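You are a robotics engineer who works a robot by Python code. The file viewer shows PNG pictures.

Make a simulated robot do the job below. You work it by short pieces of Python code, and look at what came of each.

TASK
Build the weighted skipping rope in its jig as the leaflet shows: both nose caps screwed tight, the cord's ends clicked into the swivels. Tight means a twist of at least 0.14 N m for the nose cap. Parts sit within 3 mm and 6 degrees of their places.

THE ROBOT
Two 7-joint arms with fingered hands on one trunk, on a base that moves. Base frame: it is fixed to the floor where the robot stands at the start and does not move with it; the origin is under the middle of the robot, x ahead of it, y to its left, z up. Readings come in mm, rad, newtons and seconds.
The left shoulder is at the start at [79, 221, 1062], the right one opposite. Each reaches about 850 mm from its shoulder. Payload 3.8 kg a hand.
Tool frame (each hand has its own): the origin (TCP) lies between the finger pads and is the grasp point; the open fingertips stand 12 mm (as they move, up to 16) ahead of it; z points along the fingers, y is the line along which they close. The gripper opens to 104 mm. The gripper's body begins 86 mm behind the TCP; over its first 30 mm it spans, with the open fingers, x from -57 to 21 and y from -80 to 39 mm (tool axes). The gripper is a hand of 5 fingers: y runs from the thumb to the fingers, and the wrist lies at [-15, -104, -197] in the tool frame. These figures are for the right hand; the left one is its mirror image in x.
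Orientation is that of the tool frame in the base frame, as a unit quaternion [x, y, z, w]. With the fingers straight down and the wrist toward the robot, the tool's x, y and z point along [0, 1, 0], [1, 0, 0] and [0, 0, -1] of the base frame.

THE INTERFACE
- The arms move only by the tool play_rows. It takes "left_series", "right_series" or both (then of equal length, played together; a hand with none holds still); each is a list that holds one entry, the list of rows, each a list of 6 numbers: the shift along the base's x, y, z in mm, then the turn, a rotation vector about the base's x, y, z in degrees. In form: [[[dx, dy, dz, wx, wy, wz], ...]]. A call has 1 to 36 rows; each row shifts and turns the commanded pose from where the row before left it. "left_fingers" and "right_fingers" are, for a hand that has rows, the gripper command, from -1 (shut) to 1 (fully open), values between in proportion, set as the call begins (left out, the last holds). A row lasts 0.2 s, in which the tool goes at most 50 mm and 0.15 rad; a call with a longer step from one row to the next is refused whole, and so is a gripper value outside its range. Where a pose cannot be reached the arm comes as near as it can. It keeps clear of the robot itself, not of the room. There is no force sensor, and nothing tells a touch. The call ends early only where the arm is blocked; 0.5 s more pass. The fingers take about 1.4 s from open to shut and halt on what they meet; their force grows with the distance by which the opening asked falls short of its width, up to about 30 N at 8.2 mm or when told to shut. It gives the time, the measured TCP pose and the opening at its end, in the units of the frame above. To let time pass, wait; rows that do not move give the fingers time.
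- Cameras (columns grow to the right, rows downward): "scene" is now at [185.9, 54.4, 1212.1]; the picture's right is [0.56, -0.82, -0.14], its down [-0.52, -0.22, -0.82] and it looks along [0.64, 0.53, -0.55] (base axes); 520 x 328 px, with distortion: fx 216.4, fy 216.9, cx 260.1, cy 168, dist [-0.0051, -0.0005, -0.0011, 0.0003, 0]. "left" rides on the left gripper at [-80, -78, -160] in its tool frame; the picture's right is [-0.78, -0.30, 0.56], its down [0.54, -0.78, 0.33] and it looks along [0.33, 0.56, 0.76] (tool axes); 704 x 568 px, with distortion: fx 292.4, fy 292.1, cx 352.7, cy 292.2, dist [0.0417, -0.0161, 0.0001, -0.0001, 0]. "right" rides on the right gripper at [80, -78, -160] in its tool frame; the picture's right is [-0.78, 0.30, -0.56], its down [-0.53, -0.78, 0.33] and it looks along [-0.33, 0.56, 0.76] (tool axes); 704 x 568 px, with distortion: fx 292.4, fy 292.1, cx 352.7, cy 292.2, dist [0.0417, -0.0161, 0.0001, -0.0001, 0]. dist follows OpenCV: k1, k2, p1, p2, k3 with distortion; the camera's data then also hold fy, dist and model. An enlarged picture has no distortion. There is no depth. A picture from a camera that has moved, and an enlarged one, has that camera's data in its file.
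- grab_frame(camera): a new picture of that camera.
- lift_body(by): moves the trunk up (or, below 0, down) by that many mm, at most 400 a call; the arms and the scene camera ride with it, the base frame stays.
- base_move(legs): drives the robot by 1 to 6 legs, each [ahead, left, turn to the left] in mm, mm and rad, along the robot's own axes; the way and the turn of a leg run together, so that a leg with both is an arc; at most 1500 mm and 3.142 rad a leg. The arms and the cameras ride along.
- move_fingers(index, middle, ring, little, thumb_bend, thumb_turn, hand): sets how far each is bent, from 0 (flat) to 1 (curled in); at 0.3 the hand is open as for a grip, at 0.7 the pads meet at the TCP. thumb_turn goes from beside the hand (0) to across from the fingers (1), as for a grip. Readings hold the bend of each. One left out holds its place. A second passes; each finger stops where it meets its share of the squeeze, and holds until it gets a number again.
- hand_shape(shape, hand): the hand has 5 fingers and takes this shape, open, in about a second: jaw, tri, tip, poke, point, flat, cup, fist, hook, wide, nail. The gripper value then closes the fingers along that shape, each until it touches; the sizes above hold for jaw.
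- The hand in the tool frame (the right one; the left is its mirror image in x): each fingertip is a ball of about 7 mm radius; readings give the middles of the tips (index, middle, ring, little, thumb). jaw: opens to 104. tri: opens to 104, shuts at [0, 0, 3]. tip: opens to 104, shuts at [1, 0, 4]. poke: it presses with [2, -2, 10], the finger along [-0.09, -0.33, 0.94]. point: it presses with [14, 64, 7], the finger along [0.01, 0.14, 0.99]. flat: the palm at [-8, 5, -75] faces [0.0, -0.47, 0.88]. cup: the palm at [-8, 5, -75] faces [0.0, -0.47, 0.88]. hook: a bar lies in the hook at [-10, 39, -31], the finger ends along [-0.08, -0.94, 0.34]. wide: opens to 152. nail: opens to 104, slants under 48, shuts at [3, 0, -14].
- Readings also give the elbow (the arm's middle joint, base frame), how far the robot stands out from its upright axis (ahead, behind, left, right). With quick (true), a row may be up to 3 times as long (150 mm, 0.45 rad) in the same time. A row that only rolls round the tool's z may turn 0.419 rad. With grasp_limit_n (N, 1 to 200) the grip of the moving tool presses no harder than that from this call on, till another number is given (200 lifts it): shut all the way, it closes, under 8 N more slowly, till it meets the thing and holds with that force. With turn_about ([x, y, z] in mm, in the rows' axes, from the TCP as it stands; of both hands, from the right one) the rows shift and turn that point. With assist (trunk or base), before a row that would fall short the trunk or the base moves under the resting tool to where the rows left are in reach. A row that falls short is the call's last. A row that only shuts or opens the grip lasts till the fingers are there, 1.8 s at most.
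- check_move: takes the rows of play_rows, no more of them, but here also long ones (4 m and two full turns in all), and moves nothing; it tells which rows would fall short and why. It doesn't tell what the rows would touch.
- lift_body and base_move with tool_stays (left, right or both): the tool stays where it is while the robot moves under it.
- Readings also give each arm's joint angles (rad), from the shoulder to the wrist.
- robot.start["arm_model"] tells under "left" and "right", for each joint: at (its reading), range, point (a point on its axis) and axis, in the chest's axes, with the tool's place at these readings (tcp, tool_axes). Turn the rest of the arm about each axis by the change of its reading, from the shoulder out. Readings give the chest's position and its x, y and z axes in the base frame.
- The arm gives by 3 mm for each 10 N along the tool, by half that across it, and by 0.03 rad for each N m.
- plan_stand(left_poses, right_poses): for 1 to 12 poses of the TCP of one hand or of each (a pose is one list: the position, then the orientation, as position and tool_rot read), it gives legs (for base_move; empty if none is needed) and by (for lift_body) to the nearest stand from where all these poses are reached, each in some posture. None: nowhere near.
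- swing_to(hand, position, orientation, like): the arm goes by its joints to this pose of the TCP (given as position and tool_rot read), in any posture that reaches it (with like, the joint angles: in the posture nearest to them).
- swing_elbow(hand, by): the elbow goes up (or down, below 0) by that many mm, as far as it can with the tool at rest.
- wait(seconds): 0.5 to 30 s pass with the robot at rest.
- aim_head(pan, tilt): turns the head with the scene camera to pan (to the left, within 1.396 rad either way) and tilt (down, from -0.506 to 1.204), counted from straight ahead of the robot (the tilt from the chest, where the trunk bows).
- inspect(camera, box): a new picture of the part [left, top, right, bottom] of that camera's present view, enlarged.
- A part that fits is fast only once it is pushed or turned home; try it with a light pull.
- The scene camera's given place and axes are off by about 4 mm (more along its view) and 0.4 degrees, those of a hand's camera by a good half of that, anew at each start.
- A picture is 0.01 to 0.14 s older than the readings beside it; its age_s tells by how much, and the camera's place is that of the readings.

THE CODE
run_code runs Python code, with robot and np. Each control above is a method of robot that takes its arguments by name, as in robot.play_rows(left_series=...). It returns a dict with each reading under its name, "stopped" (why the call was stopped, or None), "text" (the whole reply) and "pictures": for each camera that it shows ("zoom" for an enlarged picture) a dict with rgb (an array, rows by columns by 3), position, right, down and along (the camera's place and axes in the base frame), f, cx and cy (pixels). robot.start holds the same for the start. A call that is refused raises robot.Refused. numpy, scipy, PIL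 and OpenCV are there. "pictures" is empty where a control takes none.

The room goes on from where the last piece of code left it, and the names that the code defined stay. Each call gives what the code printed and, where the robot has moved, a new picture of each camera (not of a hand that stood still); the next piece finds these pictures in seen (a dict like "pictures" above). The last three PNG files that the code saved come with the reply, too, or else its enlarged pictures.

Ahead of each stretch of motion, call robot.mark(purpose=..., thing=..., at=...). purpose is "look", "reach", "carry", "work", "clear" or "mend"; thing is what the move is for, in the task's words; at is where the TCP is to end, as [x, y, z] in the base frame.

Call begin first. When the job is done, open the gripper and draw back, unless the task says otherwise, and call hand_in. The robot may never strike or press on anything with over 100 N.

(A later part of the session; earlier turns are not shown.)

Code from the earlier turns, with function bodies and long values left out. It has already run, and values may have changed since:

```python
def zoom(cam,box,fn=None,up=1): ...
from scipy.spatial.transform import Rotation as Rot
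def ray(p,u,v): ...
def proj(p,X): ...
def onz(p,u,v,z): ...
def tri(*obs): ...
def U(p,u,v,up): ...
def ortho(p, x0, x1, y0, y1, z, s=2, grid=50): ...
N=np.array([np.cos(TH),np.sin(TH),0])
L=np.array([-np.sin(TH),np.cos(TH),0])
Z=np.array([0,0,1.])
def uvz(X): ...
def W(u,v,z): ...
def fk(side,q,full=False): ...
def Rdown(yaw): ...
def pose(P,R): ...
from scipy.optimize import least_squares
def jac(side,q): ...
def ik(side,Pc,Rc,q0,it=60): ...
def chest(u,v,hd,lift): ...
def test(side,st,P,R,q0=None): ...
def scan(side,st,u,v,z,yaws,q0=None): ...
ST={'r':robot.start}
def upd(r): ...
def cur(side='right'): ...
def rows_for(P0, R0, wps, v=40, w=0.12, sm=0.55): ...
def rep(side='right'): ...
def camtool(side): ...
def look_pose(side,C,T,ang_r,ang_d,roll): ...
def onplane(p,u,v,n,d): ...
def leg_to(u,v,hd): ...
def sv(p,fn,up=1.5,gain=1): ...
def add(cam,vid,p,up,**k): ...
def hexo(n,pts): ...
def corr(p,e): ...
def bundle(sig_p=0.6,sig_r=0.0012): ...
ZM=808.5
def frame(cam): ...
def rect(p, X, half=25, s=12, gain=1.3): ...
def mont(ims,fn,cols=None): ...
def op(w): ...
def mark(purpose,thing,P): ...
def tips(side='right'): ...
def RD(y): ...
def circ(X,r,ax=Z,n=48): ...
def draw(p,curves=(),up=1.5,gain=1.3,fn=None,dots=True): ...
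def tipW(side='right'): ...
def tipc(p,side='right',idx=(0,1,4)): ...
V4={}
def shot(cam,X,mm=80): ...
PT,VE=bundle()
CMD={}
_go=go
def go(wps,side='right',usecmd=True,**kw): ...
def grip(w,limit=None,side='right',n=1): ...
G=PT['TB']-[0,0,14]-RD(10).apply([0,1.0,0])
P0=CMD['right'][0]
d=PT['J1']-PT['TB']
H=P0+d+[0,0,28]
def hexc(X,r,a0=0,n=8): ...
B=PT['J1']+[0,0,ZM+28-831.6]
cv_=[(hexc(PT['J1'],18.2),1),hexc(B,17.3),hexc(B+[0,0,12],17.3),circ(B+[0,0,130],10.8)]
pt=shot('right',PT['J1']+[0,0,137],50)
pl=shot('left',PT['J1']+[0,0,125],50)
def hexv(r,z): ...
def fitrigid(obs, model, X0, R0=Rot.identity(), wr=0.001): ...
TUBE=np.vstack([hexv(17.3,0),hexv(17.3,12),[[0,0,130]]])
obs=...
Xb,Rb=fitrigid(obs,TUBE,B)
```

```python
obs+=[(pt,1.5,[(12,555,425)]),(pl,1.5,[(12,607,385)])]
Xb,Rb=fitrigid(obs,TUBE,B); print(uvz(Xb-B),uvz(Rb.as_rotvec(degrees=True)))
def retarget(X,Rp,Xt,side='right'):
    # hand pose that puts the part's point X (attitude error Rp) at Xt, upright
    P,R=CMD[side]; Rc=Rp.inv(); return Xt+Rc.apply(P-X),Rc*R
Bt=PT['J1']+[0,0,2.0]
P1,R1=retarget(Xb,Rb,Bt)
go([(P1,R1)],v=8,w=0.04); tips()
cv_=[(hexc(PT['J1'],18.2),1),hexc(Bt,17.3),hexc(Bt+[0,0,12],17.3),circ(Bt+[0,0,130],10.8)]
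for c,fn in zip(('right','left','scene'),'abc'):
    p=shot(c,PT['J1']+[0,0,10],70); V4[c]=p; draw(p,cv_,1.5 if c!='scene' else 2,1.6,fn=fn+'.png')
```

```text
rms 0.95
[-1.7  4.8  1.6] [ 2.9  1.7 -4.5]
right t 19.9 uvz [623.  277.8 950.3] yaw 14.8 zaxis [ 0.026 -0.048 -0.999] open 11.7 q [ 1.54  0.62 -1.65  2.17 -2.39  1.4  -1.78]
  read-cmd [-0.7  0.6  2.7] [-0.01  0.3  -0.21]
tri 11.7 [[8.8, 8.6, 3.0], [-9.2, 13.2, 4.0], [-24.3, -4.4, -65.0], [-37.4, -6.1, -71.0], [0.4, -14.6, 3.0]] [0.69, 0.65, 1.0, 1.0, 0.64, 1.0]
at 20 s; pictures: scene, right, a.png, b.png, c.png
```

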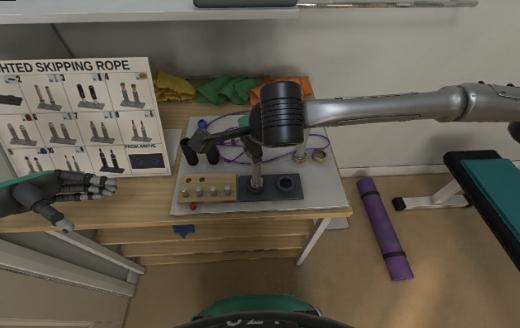

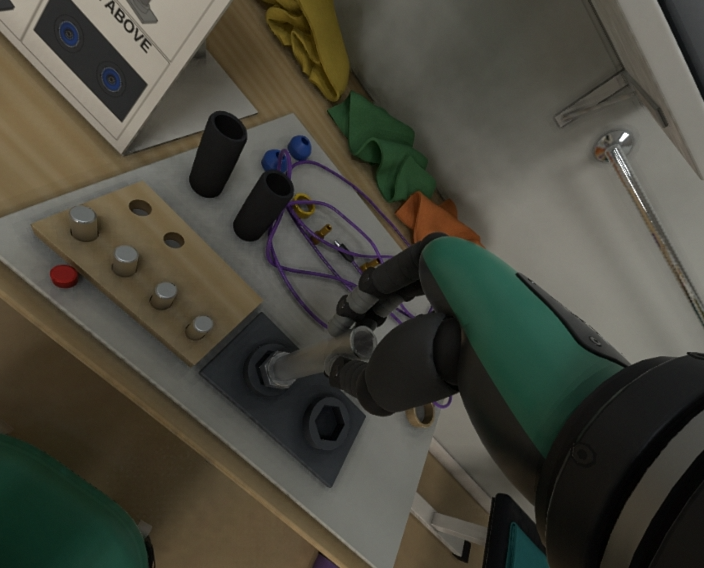

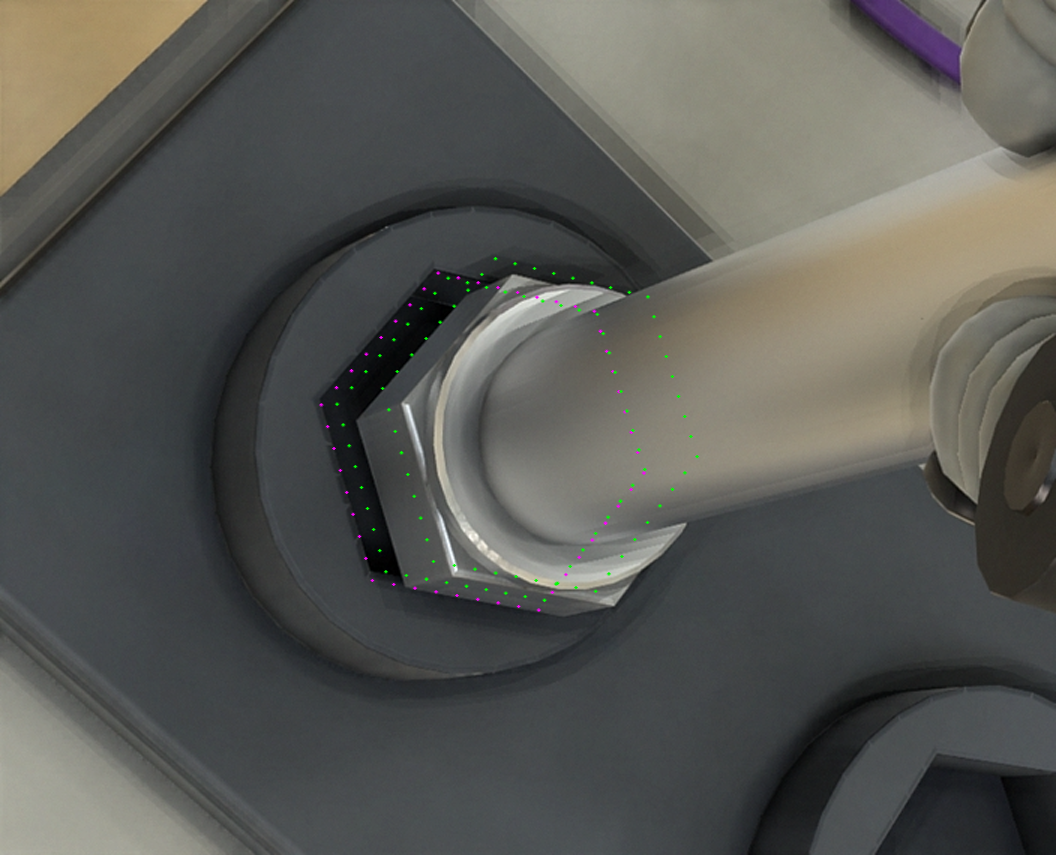

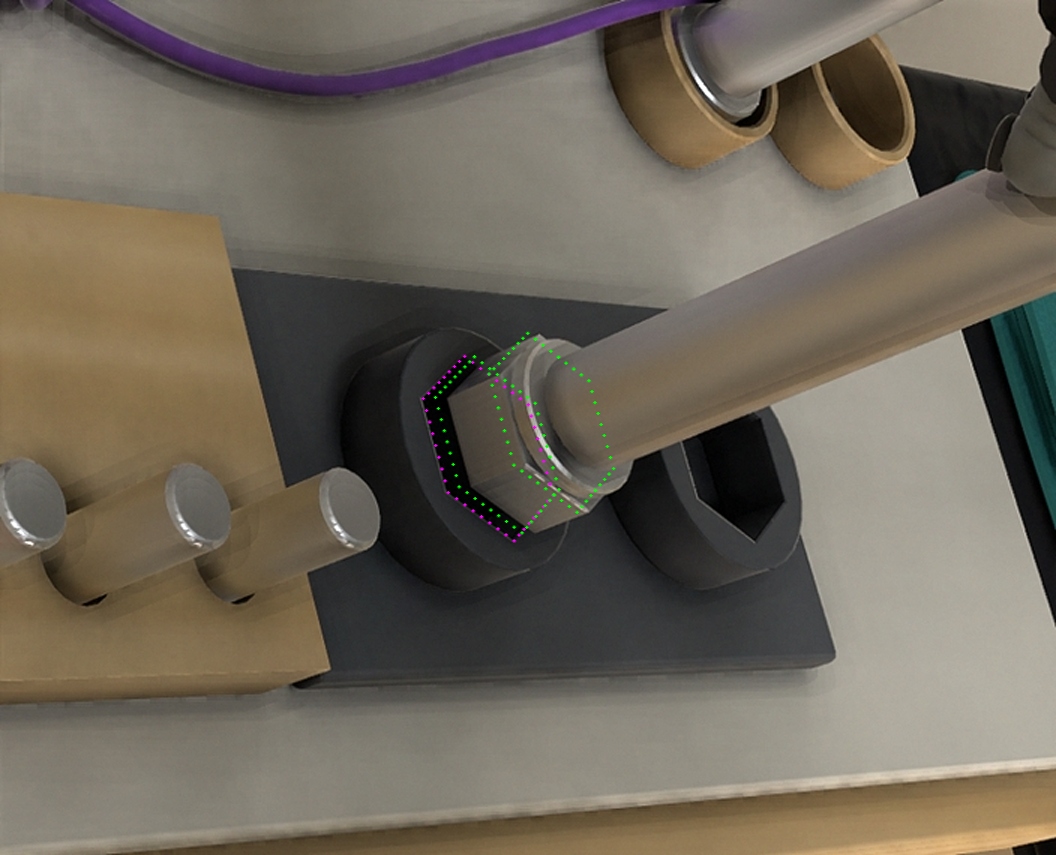

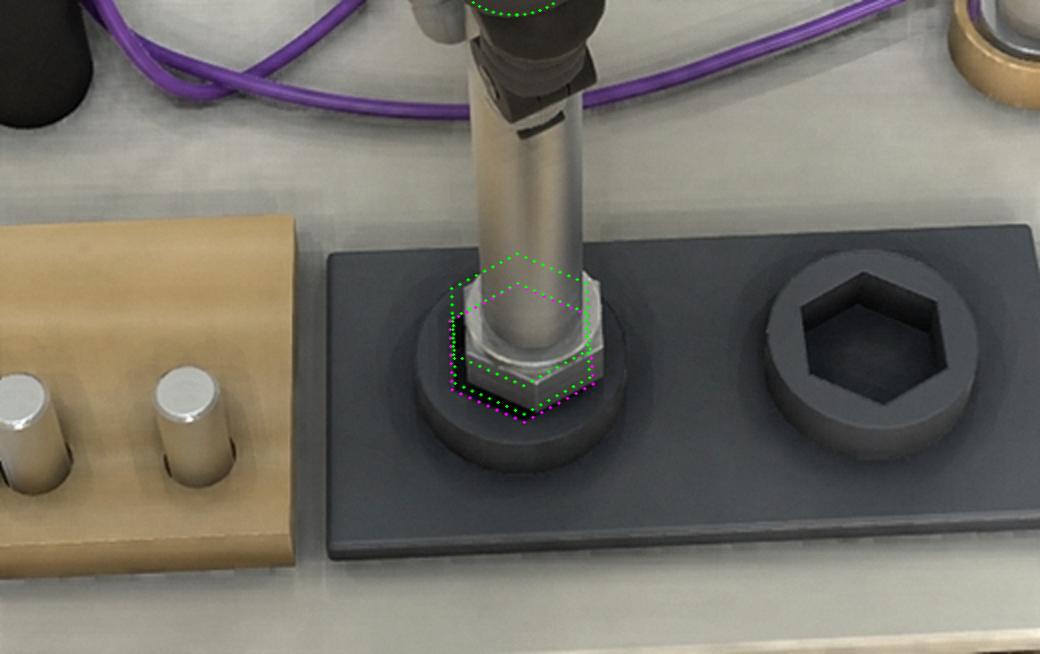

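```python
obs=[(V4['right'],1.5,[(2,357,419),(3,405,585),(4,564,616),(8,404,403),(9,454,576),(7,513,274),(10,615,605)]),
(V4['left'],1.5,[(1,448,396),(2,470,486),(3,533,532),(7,503,369),(8,528,463),(9,590,511)]),
(V4['scene'],2,[(2,467,378),(3,537,412),(4,603,376),(8,467,348),(9,538,382),(10,603,346)])]
pt=shot('right',PT['J1']+[0,0,134],50); pl=shot('left',PT['J1']+[0,0,122],50)
Xb,Rb=fitrigid(obs,TUBE,Bt); print(uvz(Xb-Bt),uvz(Rb.as_rotvec(degrees=True)))
T_=Xb+Rb.apply([0,0,130])
mont([draw(pt,[circ(T_,10.8),circ(T_,7.7)],1,1.6),draw(pl,[circ(T_,10.8)],1,1.6)],'a.png')
r=robot.check_move(right_series=[[[0.]*6]]); print(r['text']); print(ST['r']['chest position'],uvz(tipW()[0]))
```

```text
rms 0.88
[-0.1 -2.4  0.9] [ 0.3  0.2 -0. ]
every row is in reach
right fingertips at the last pose, as now bent (base frame): [[549.0, 422.0, 945.0], [561.0, 408.0, 946.0], [550.0, 389.0, 1015.0], [554.0, 377.0, 1022.0], [531.0, 404.0, 945.0]]
[127.3, 325.1, 1206.5] [629.1 288.3 947. ]
at 20 s; pictures: scene, a.png
```

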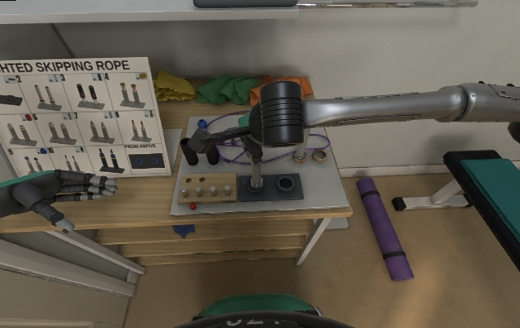

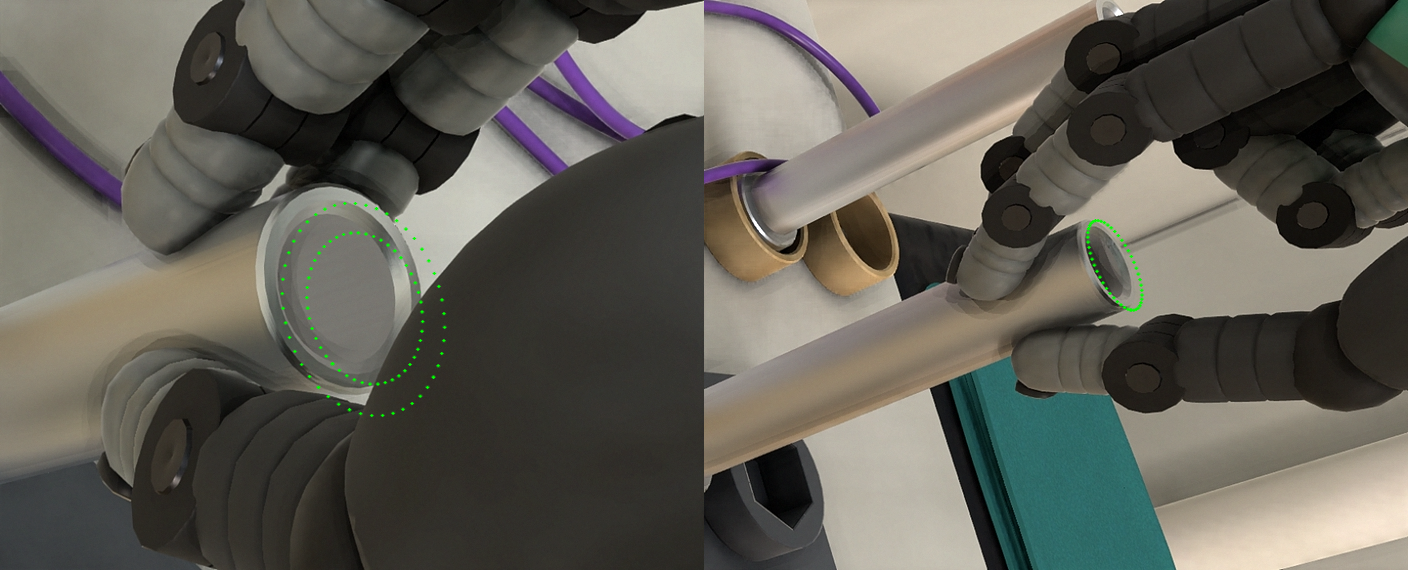

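```python
def shift(du,dv,dz,v=8,side='right',**kw): return go([(CMD[side][0]+W(du,dv,dz),None)],side=side,v=v,**kw)
shift(0.1,2.3,-1.8)
Bt=PT['J1']+[0,0,1.0]
cv_=[(hexc(PT['J1'],18.2),1),hexc(Bt,17.3),hexc(Bt+[0,0,12],17.3)]
def three(X,mm,cv_,cams=('right','left','scene'),gain=1.6):
    for c,fn in zip(cams,'abc'):
        p=shot(c,X,mm); V4[c]=p; draw(p,cv_,1.5 if c!='scene' else 2,gain,fn=fn+'.png')
three(PT['J1']+[0,0,10],70,cv_)
```

```text
right t 20.5 uvz [622.7 277.6 947.6] yaw 14.9 zaxis [ 0.026 -0.048 -0.999] open 11.6 q [ 1.54  0.61 -1.65  2.17 -2.4   1.4  -1.78]
  read-cmd [-1.1 -1.8  1.8] [-0.01  0.3  -0.11]
at 21 s; pictures: scene, a.png, b.png, c.png
```

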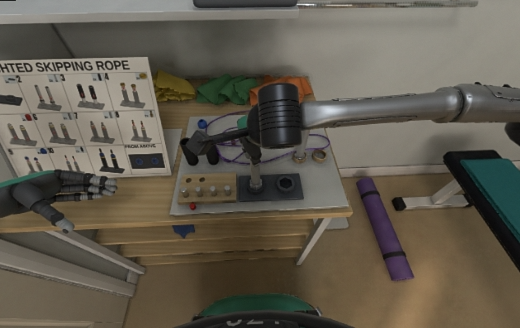

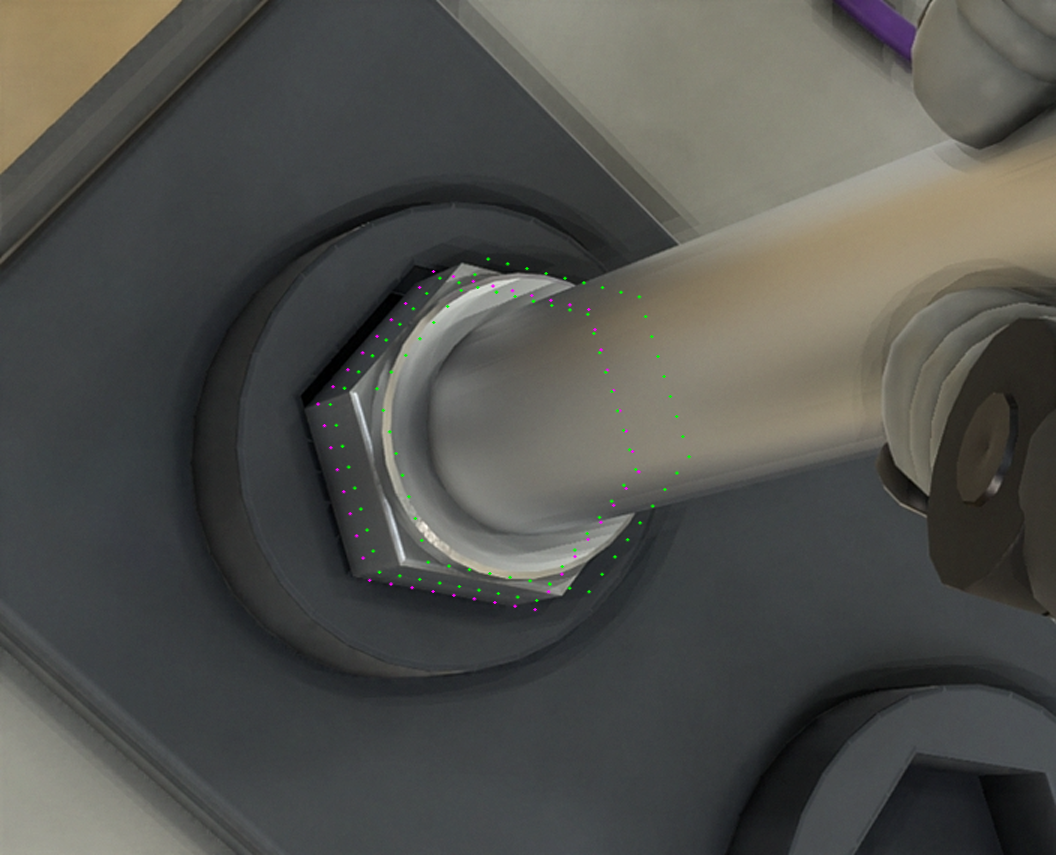

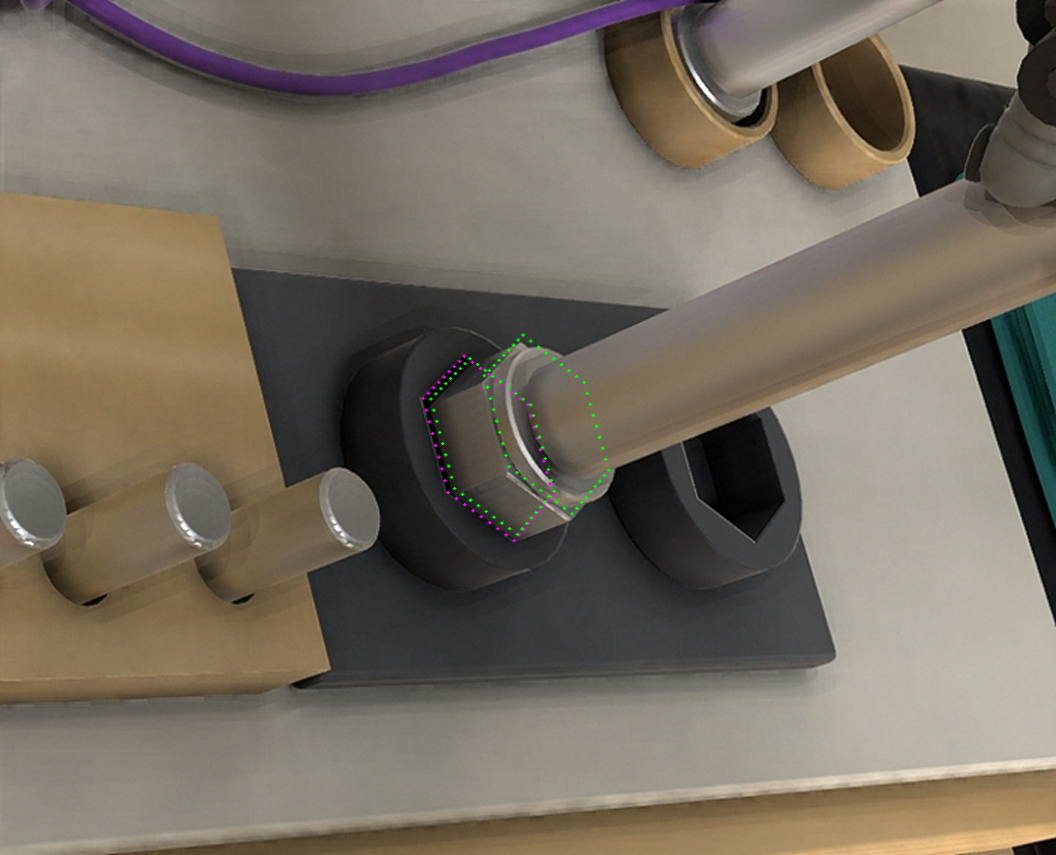

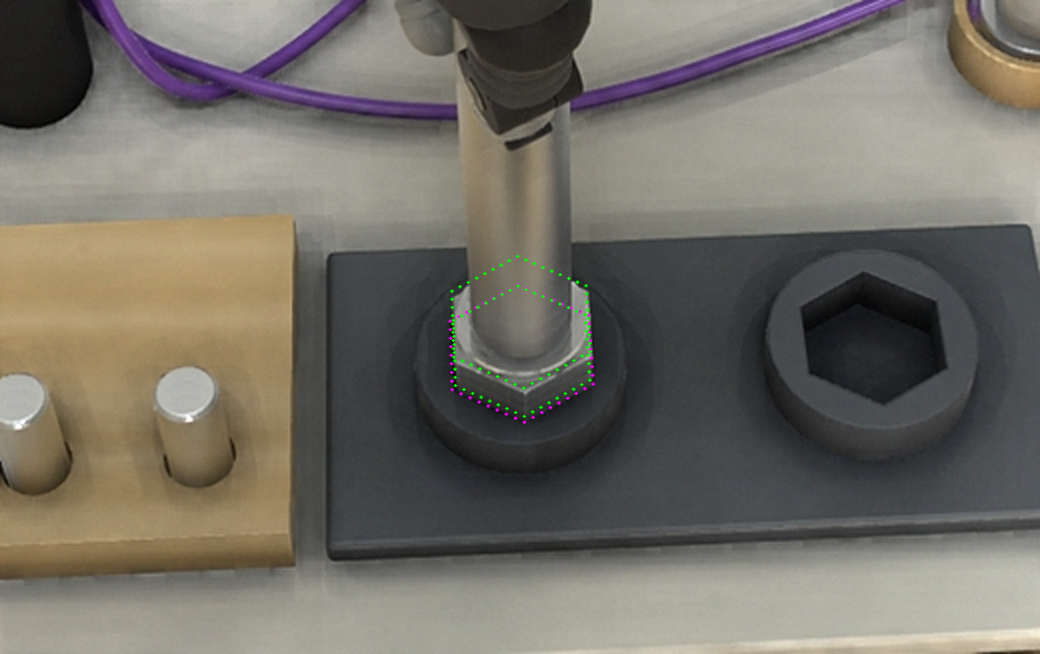

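```python
P=CMD['right'][0]
go([(P+W(0.8,0,-0.3),None,1.0),(P+W(0.8,0,-15.5),None,5)],sm=0.3)
Bt=PT['J1']+[0,0,-15]
three(PT['J1']+[0,0,10],70,[(hexc(PT['J1'],18.2),1),circ(Bt+[0,0,16],15),circ(Bt+[0,0,130],10.8)])
```

```text
right t 21.8 uvz [624.4 280.7 932.4] yaw 14.9 zaxis [ 0.029 -0.048 -0.998] open 11.6 q [ 1.51  0.61 -1.68  2.15 -2.44  1.38 -1.76]
  read-cmd [-0.2  1.3  2.1] [ 0.03  0.15 -0.11]
at 22 s; pictures: scene, right, a.png, b.png, c.png
```

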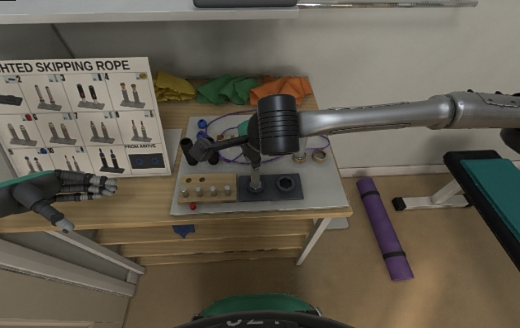

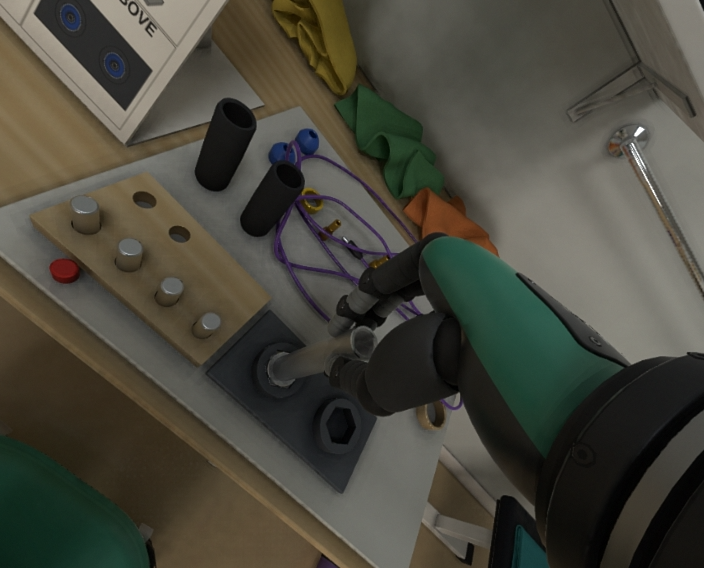

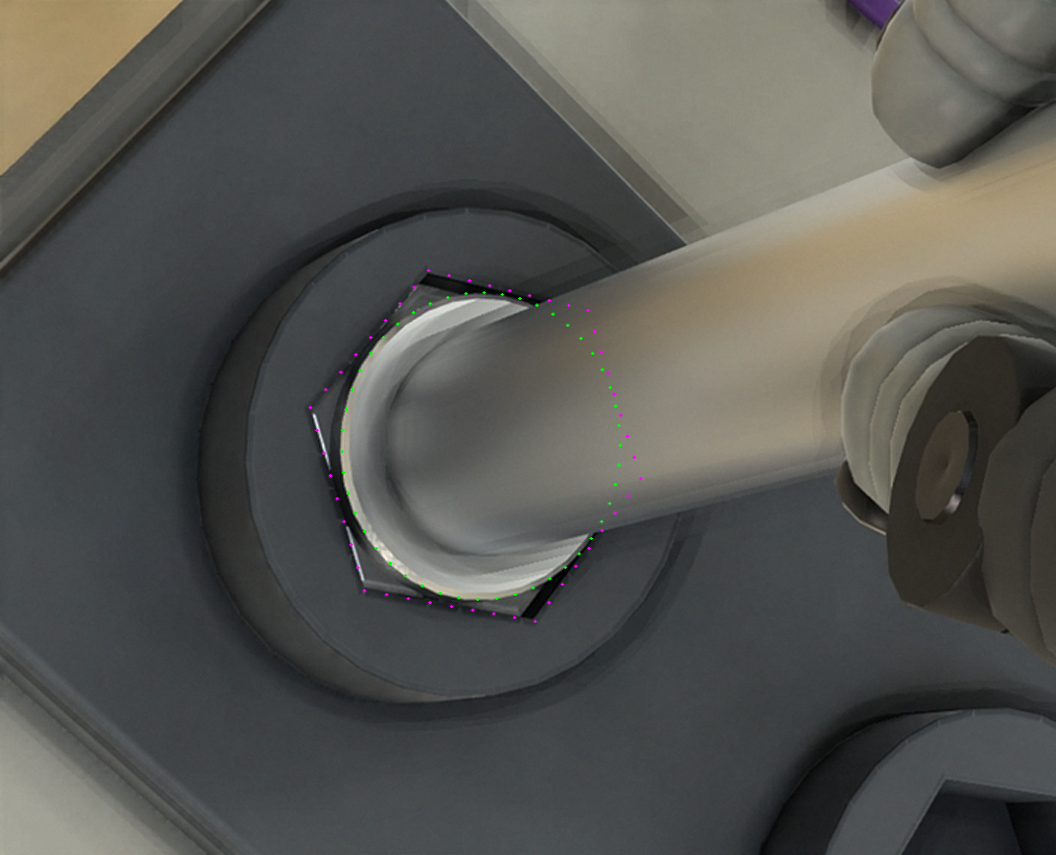

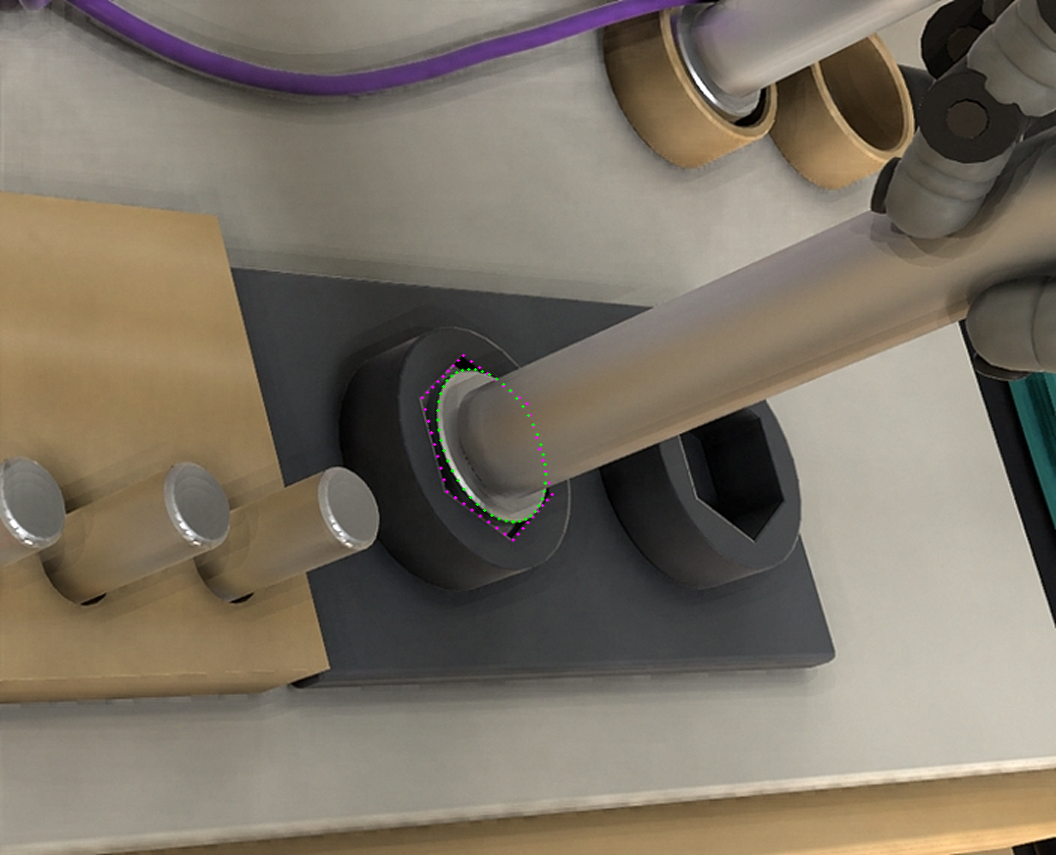

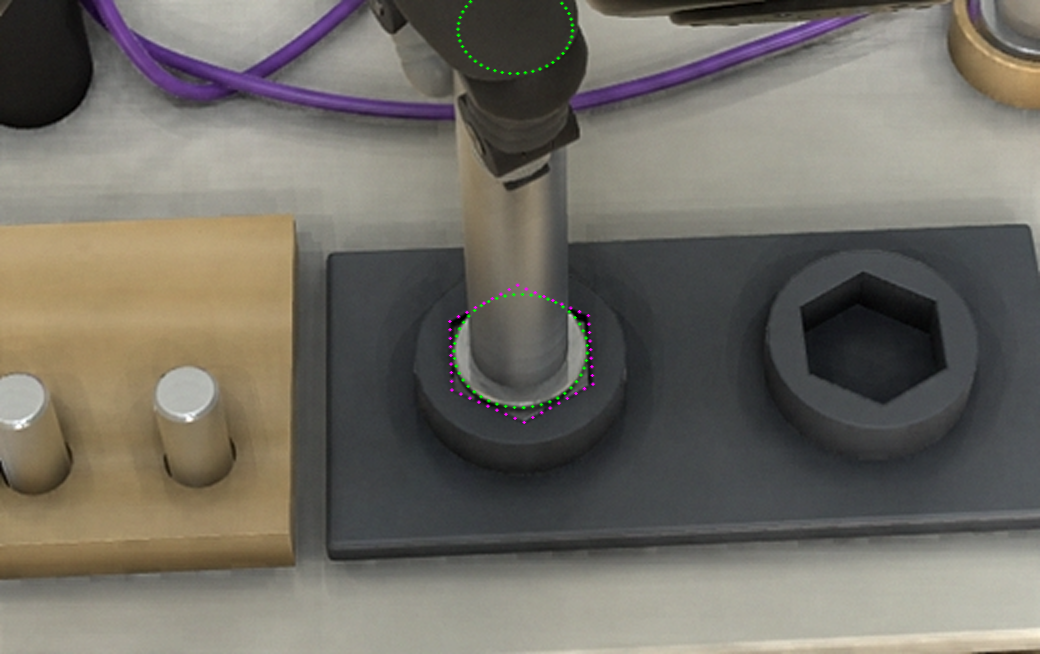

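```python
RES=[]
def go(wps,side='right',fingers=None,limit=None,check=False,pre=0,extra=0,**kw):
    P0,R0=CMD.get(side) or cur(side)
    rows=[[0.]*6]*pre+rows_for(P0,R0,wps,**kw)+[[0.]*6]*extra
    if check:
        t=robot.check_move(**{side+'_series':[rows]})['text']; print(len(rows),'rows:',t.split('\n')[0] if 'every row' in t else t); return
    a={side+'_series':[rows]}
    if fingers is not None: a[side+'_fingers']=fingers
    if limit is not None: a['grasp_limit_n']=limit
    r=upd(robot.play_rows(**a)); rep(side)
    R=[w[1] for w in wps if w[1] is not None]; R=R[-1] if R else R0
    CMD[side]=(np.array(wps[-1][0],float),R)
    if r.get('stopped'): CMD.pop(side); RES.clear()
    else:
        P,Rm=cur(side); e=P-CMD[side][0]; er=(Rm*R.inv()).as_rotvec()
        if side=='right': RES.append(np.r_[e,er])
        print('  read-cmd',uvz(e),np.degrees(er).round(2))
    return r
def sync(n=4,k=0.8):
    if not RES: return
    e=np.mean(RES[-n:],0)*k; P,R=CMD['right']; CMD['right']=(P+e[:3],Rot.from_rotvec(e[3:])*R)
    RES[:]=[x-e for x in RES[-n:]]; print('sync',uvz(e[:3]),np.degrees(e[3:]).round(2))
P,R=CMD['right']; CMD['right']=(P+W(-0.3,0.2,1.5),Rot.from_rotvec(np.radians([0,0.2,-0.15]))*R)
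P=CMD['right'][0]
G=PT['TA']-[0,0,14]-RD(10).apply([0,1.0,0])
mark('clear','handle tube',P+[0,0,42])
go([(P+[0,0,42],None,25)],fingers=op(46),pre=2,limit=200)
mark('reach','handle tube',G)
go([(G+[0,0,45],RD(10)),(G,None,18)])
T1=PT['J1']+[0,0,115]
cv_=[circ(T1,10.8),circ(PT['TA'],10.8)]
p=shot('right',PT['TA']-[0,0,10],70); draw(p,cv_+tipc(p),1.5,fn='a.png')
p=shot('left',(PT['TA']+T1)/2,150); draw(p,cv_+tipc(p),1.5,fn='b.png')
p=shot('scene',(PT['TA']+T1)/2,150); draw(p,cv_+tipc(p),2,fn='c.png')
```

```text
right t 24.5 uvz [623.1 279.6 973. ] yaw 14.9 zaxis [ 0.029 -0.048 -0.998] open 45.3 q [ 1.58  0.62 -1.61  2.18 -2.33  1.43 -1.8 ]
  read-cmd [-1.2 -0.1 -0.8] [ 0.03 -0.05  0.04]
right t 26.8 uvz [723.3 140.6 924. ] yaw 10.0 zaxis [ 0.004 -0.002 -1.   ] open 45.3 q [ 1.48  0.94 -1.61  1.96 -2.29  1.05 -2.11]
  read-cmd [-0.1 -0.3 -0.5] [-0.03 -0.25  0.  ]
at 27 s; pictures: scene, right, a.png, b.png, c.png
```

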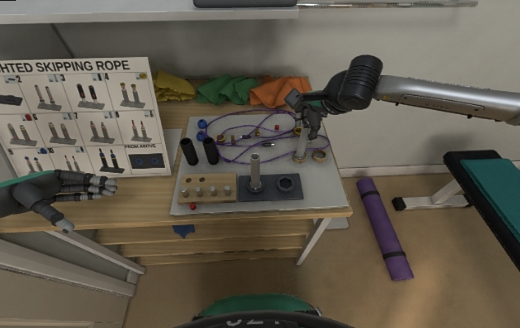

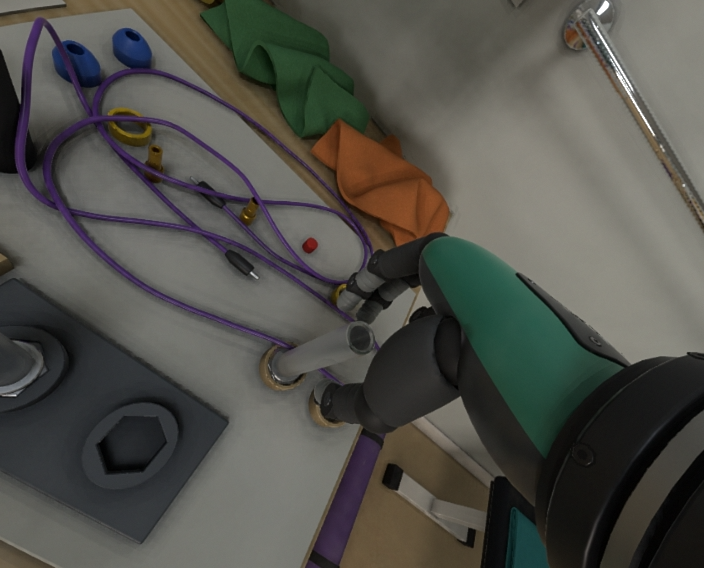

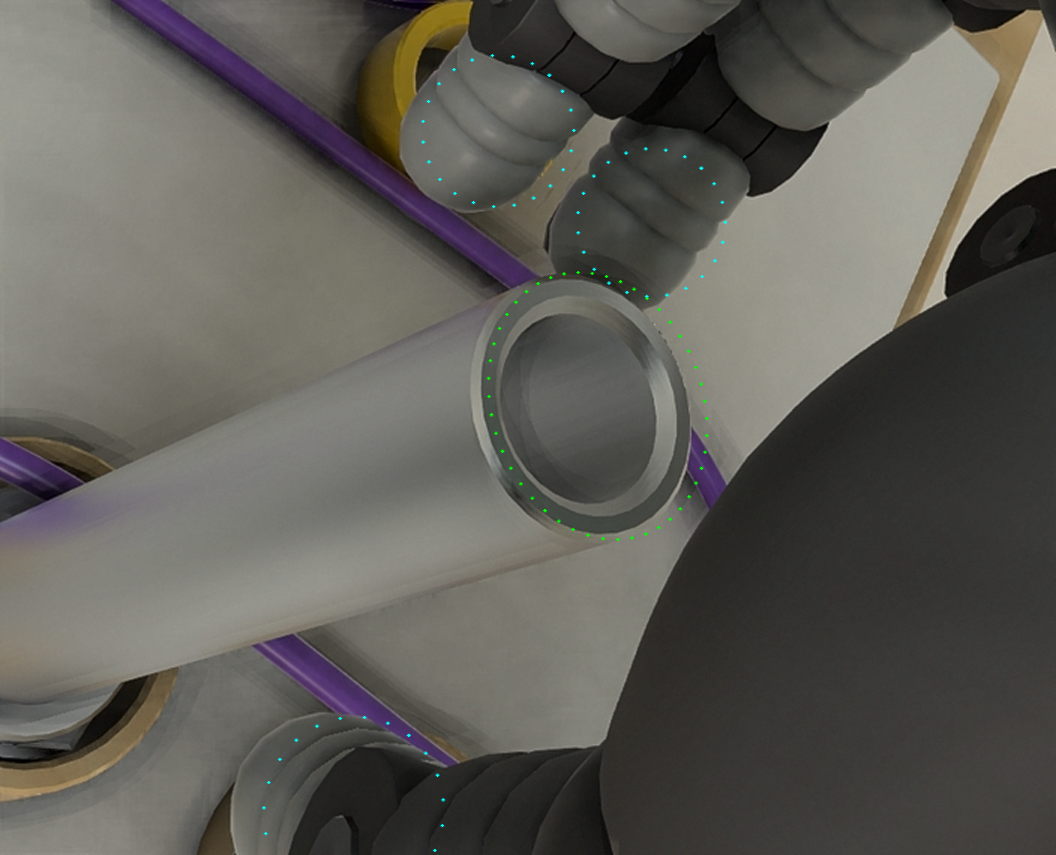

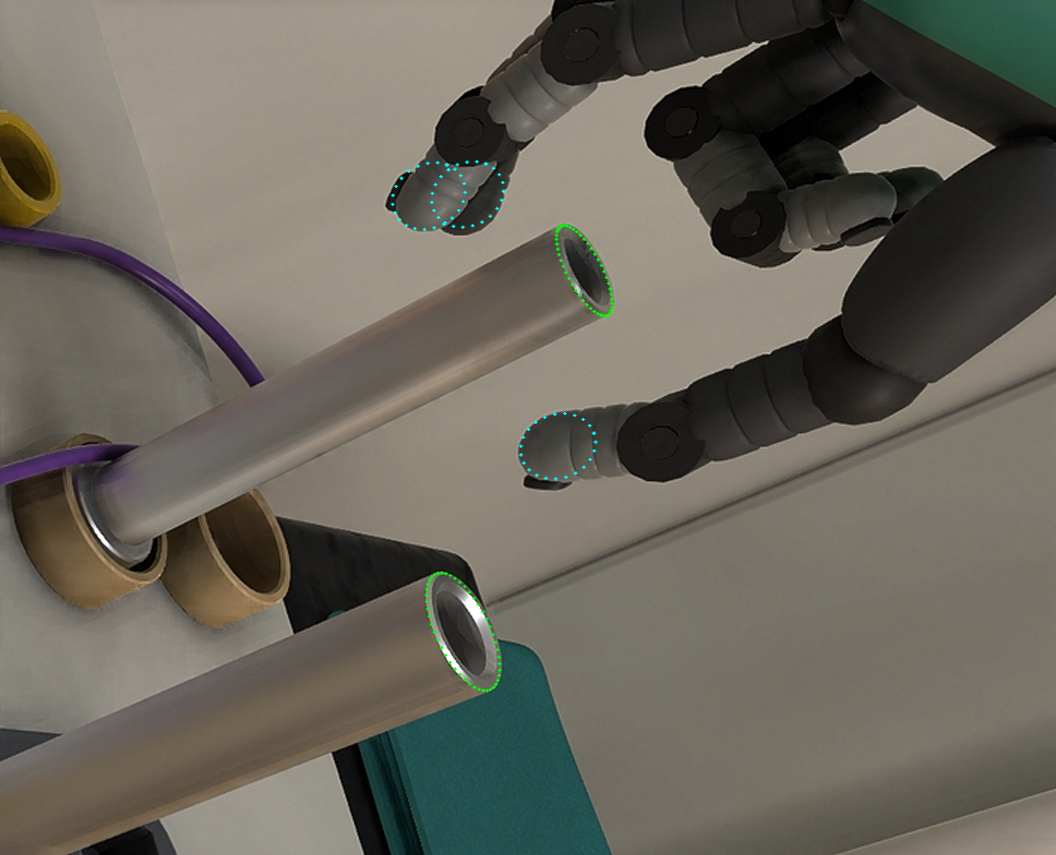

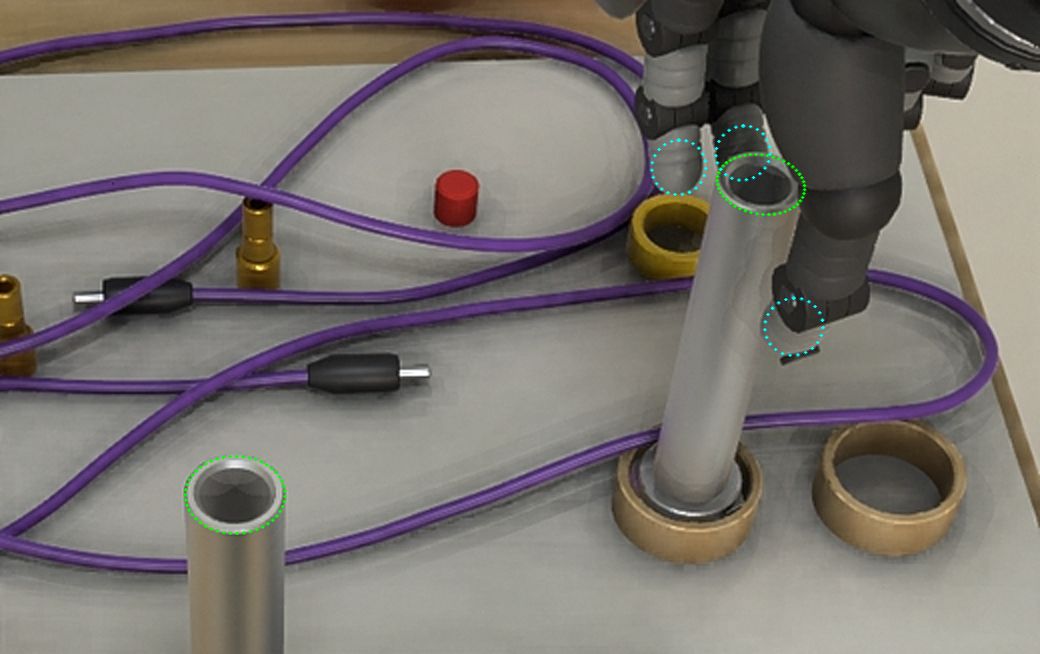

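```python
grip(11)
P0=CMD['right'][0]; d=PT['J2']-PT['TA']; d[2]=0
H=P0+d+[0,0,27]
mark('carry','handle tube',P0+d+[0,0,8])
go([(P0+[0,0,17],None,8),(P0+W(-8,0,26),None,10),(P0+W(-45,20,36),None,25),(H+W(8,-4,7),None,25),(H,None,10)]); tips()
B=PT['J2']+[0,0,ZM+27-831.4]
three(PT['J2']+[0,0,10],70,[(hexc(PT['J2'],18.2),1),hexc(B,17.3),hexc(B+[0,0,12],17.3)])
```

```text
right t 28.1 uvz [722.6 139.8 923.4] yaw 10.0 zaxis [ 0.006 -0.    -1.   ] open 14.6 q [ 1.48  0.94 -1.61  1.95 -2.29  1.04 -2.11]
tri 14.6 [[8.3, 13.5, 3.2], [-9.0, 13.3, 3.5], [-24.6, -6.7, -58.8], [-36.3, -7.8, -65.5], [0.7, -15.4, 1.9]] [0.66, 0.66, 0.97, 0.99, 0.63, 1.0]
right t 30.6 uvz [623.5 194.9 951. ] yaw 10.0 zaxis [ 0.004 -0.002 -1.   ] open 14.6 q [ 1.5   0.93 -1.62  2.3  -2.38  1.3  -1.84]
  read-cmd [-0.  -0.4 -0.5] [-0.03 -0.25  0.  ]
tri 14.6 [[9.6, 12.7, 3.7], [-8.2, 13.7, 4.1], [-24.3, -4.2, -66.1], [-38.0, -6.6, -70.9], [0.7, -15.4, 1.9]] [0.66, 0.66, 1.0, 1.0, 0.63, 1.0]
at 31 s; pictures: scene, right, a.png, b.png, c.png
```

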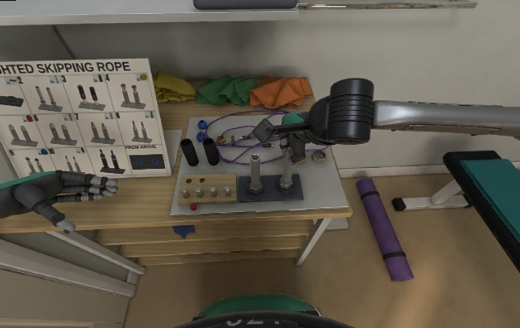

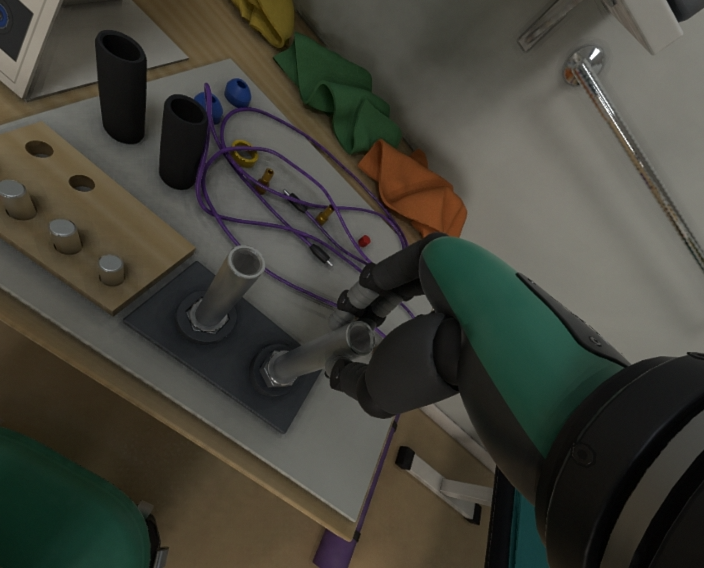

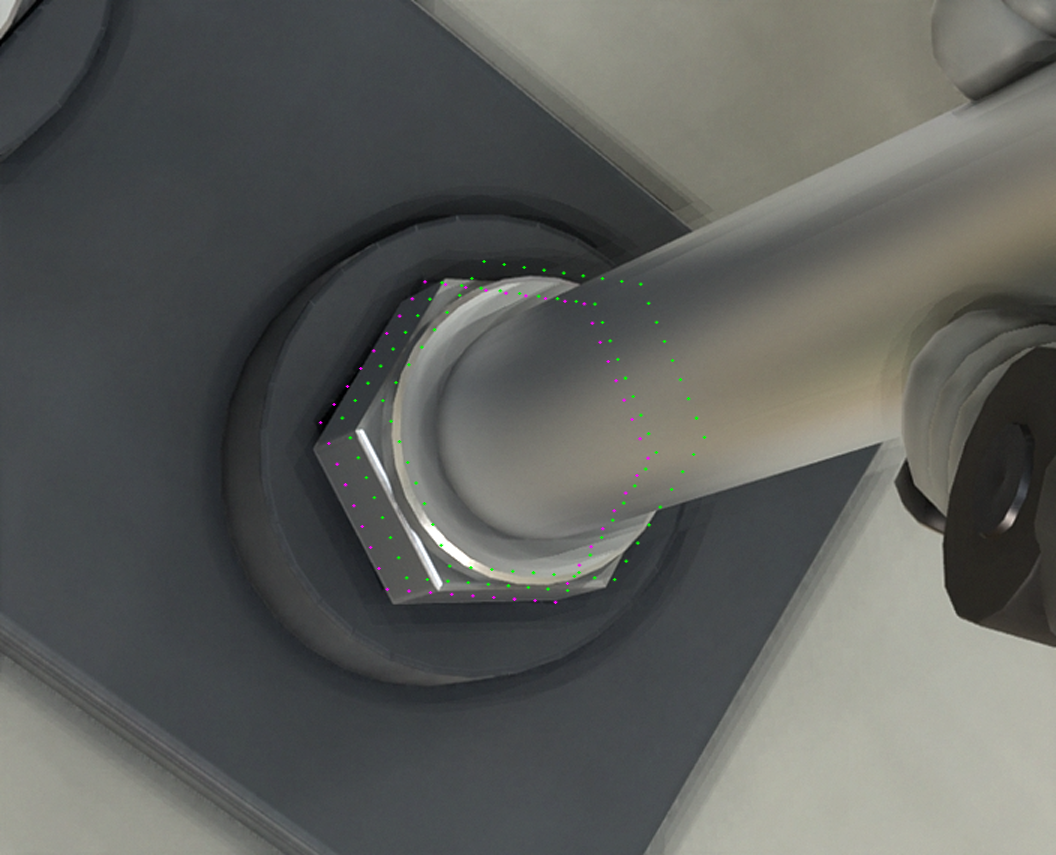

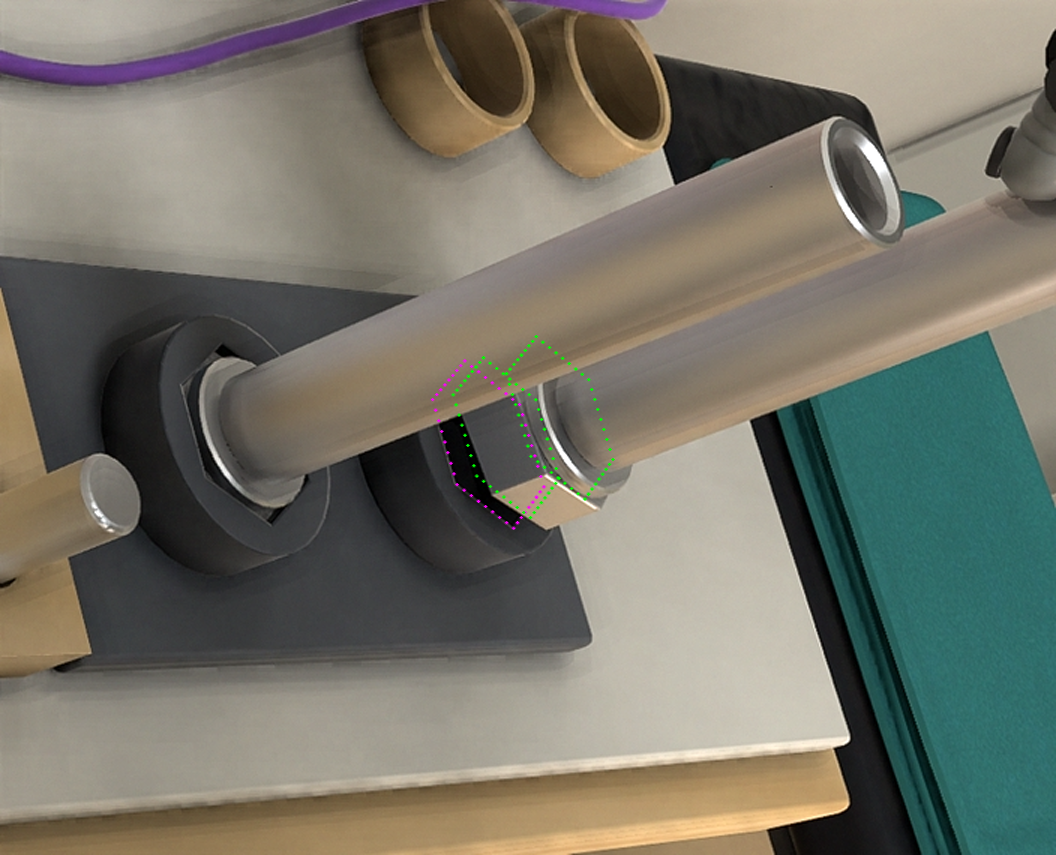

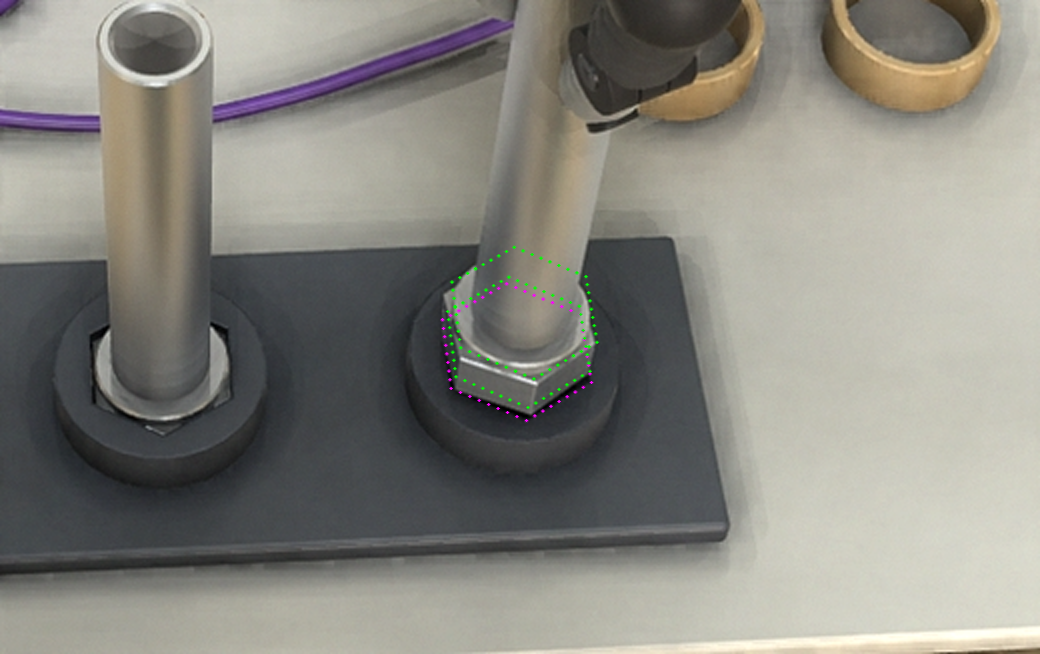

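```python
obs=[(V4['right'],1.5,[(2,314,448),(3,393,603),(8,359,430),(9,442,589),(7,445,279),(10,605,587)]),
(V4['left'],1.5,[(2,493,493),(3,548,528),(8,545,474),(9,600,508)]),
(V4['scene'],2,[(2,456,391),(3,530,414),(4,589,374),(8,458,361),(9,535,383),(10,594,343),(7,444,297)])]
Xb,Rb=fitrigid(obs,TUBE,B); print(uvz(Xb-B),uvz(Rb.as_rotvec(degrees=True)))
pt=shot('right',B+[0,0,130],50); pl=shot('left',B+[0,0,122],50)
T_=Xb+Rb.apply([0,0,130])
mont([draw(pt,[circ(T_,10.8),circ(T_,7.7)],1,1.6),draw(pl,[circ(T_,10.8)],1,1.6)],'a.png')
```

```text
rms 0.7
[-3.6  1.8  2. ] [0.6 2.3 5.3]
at 31 s; pictures: a.png
```

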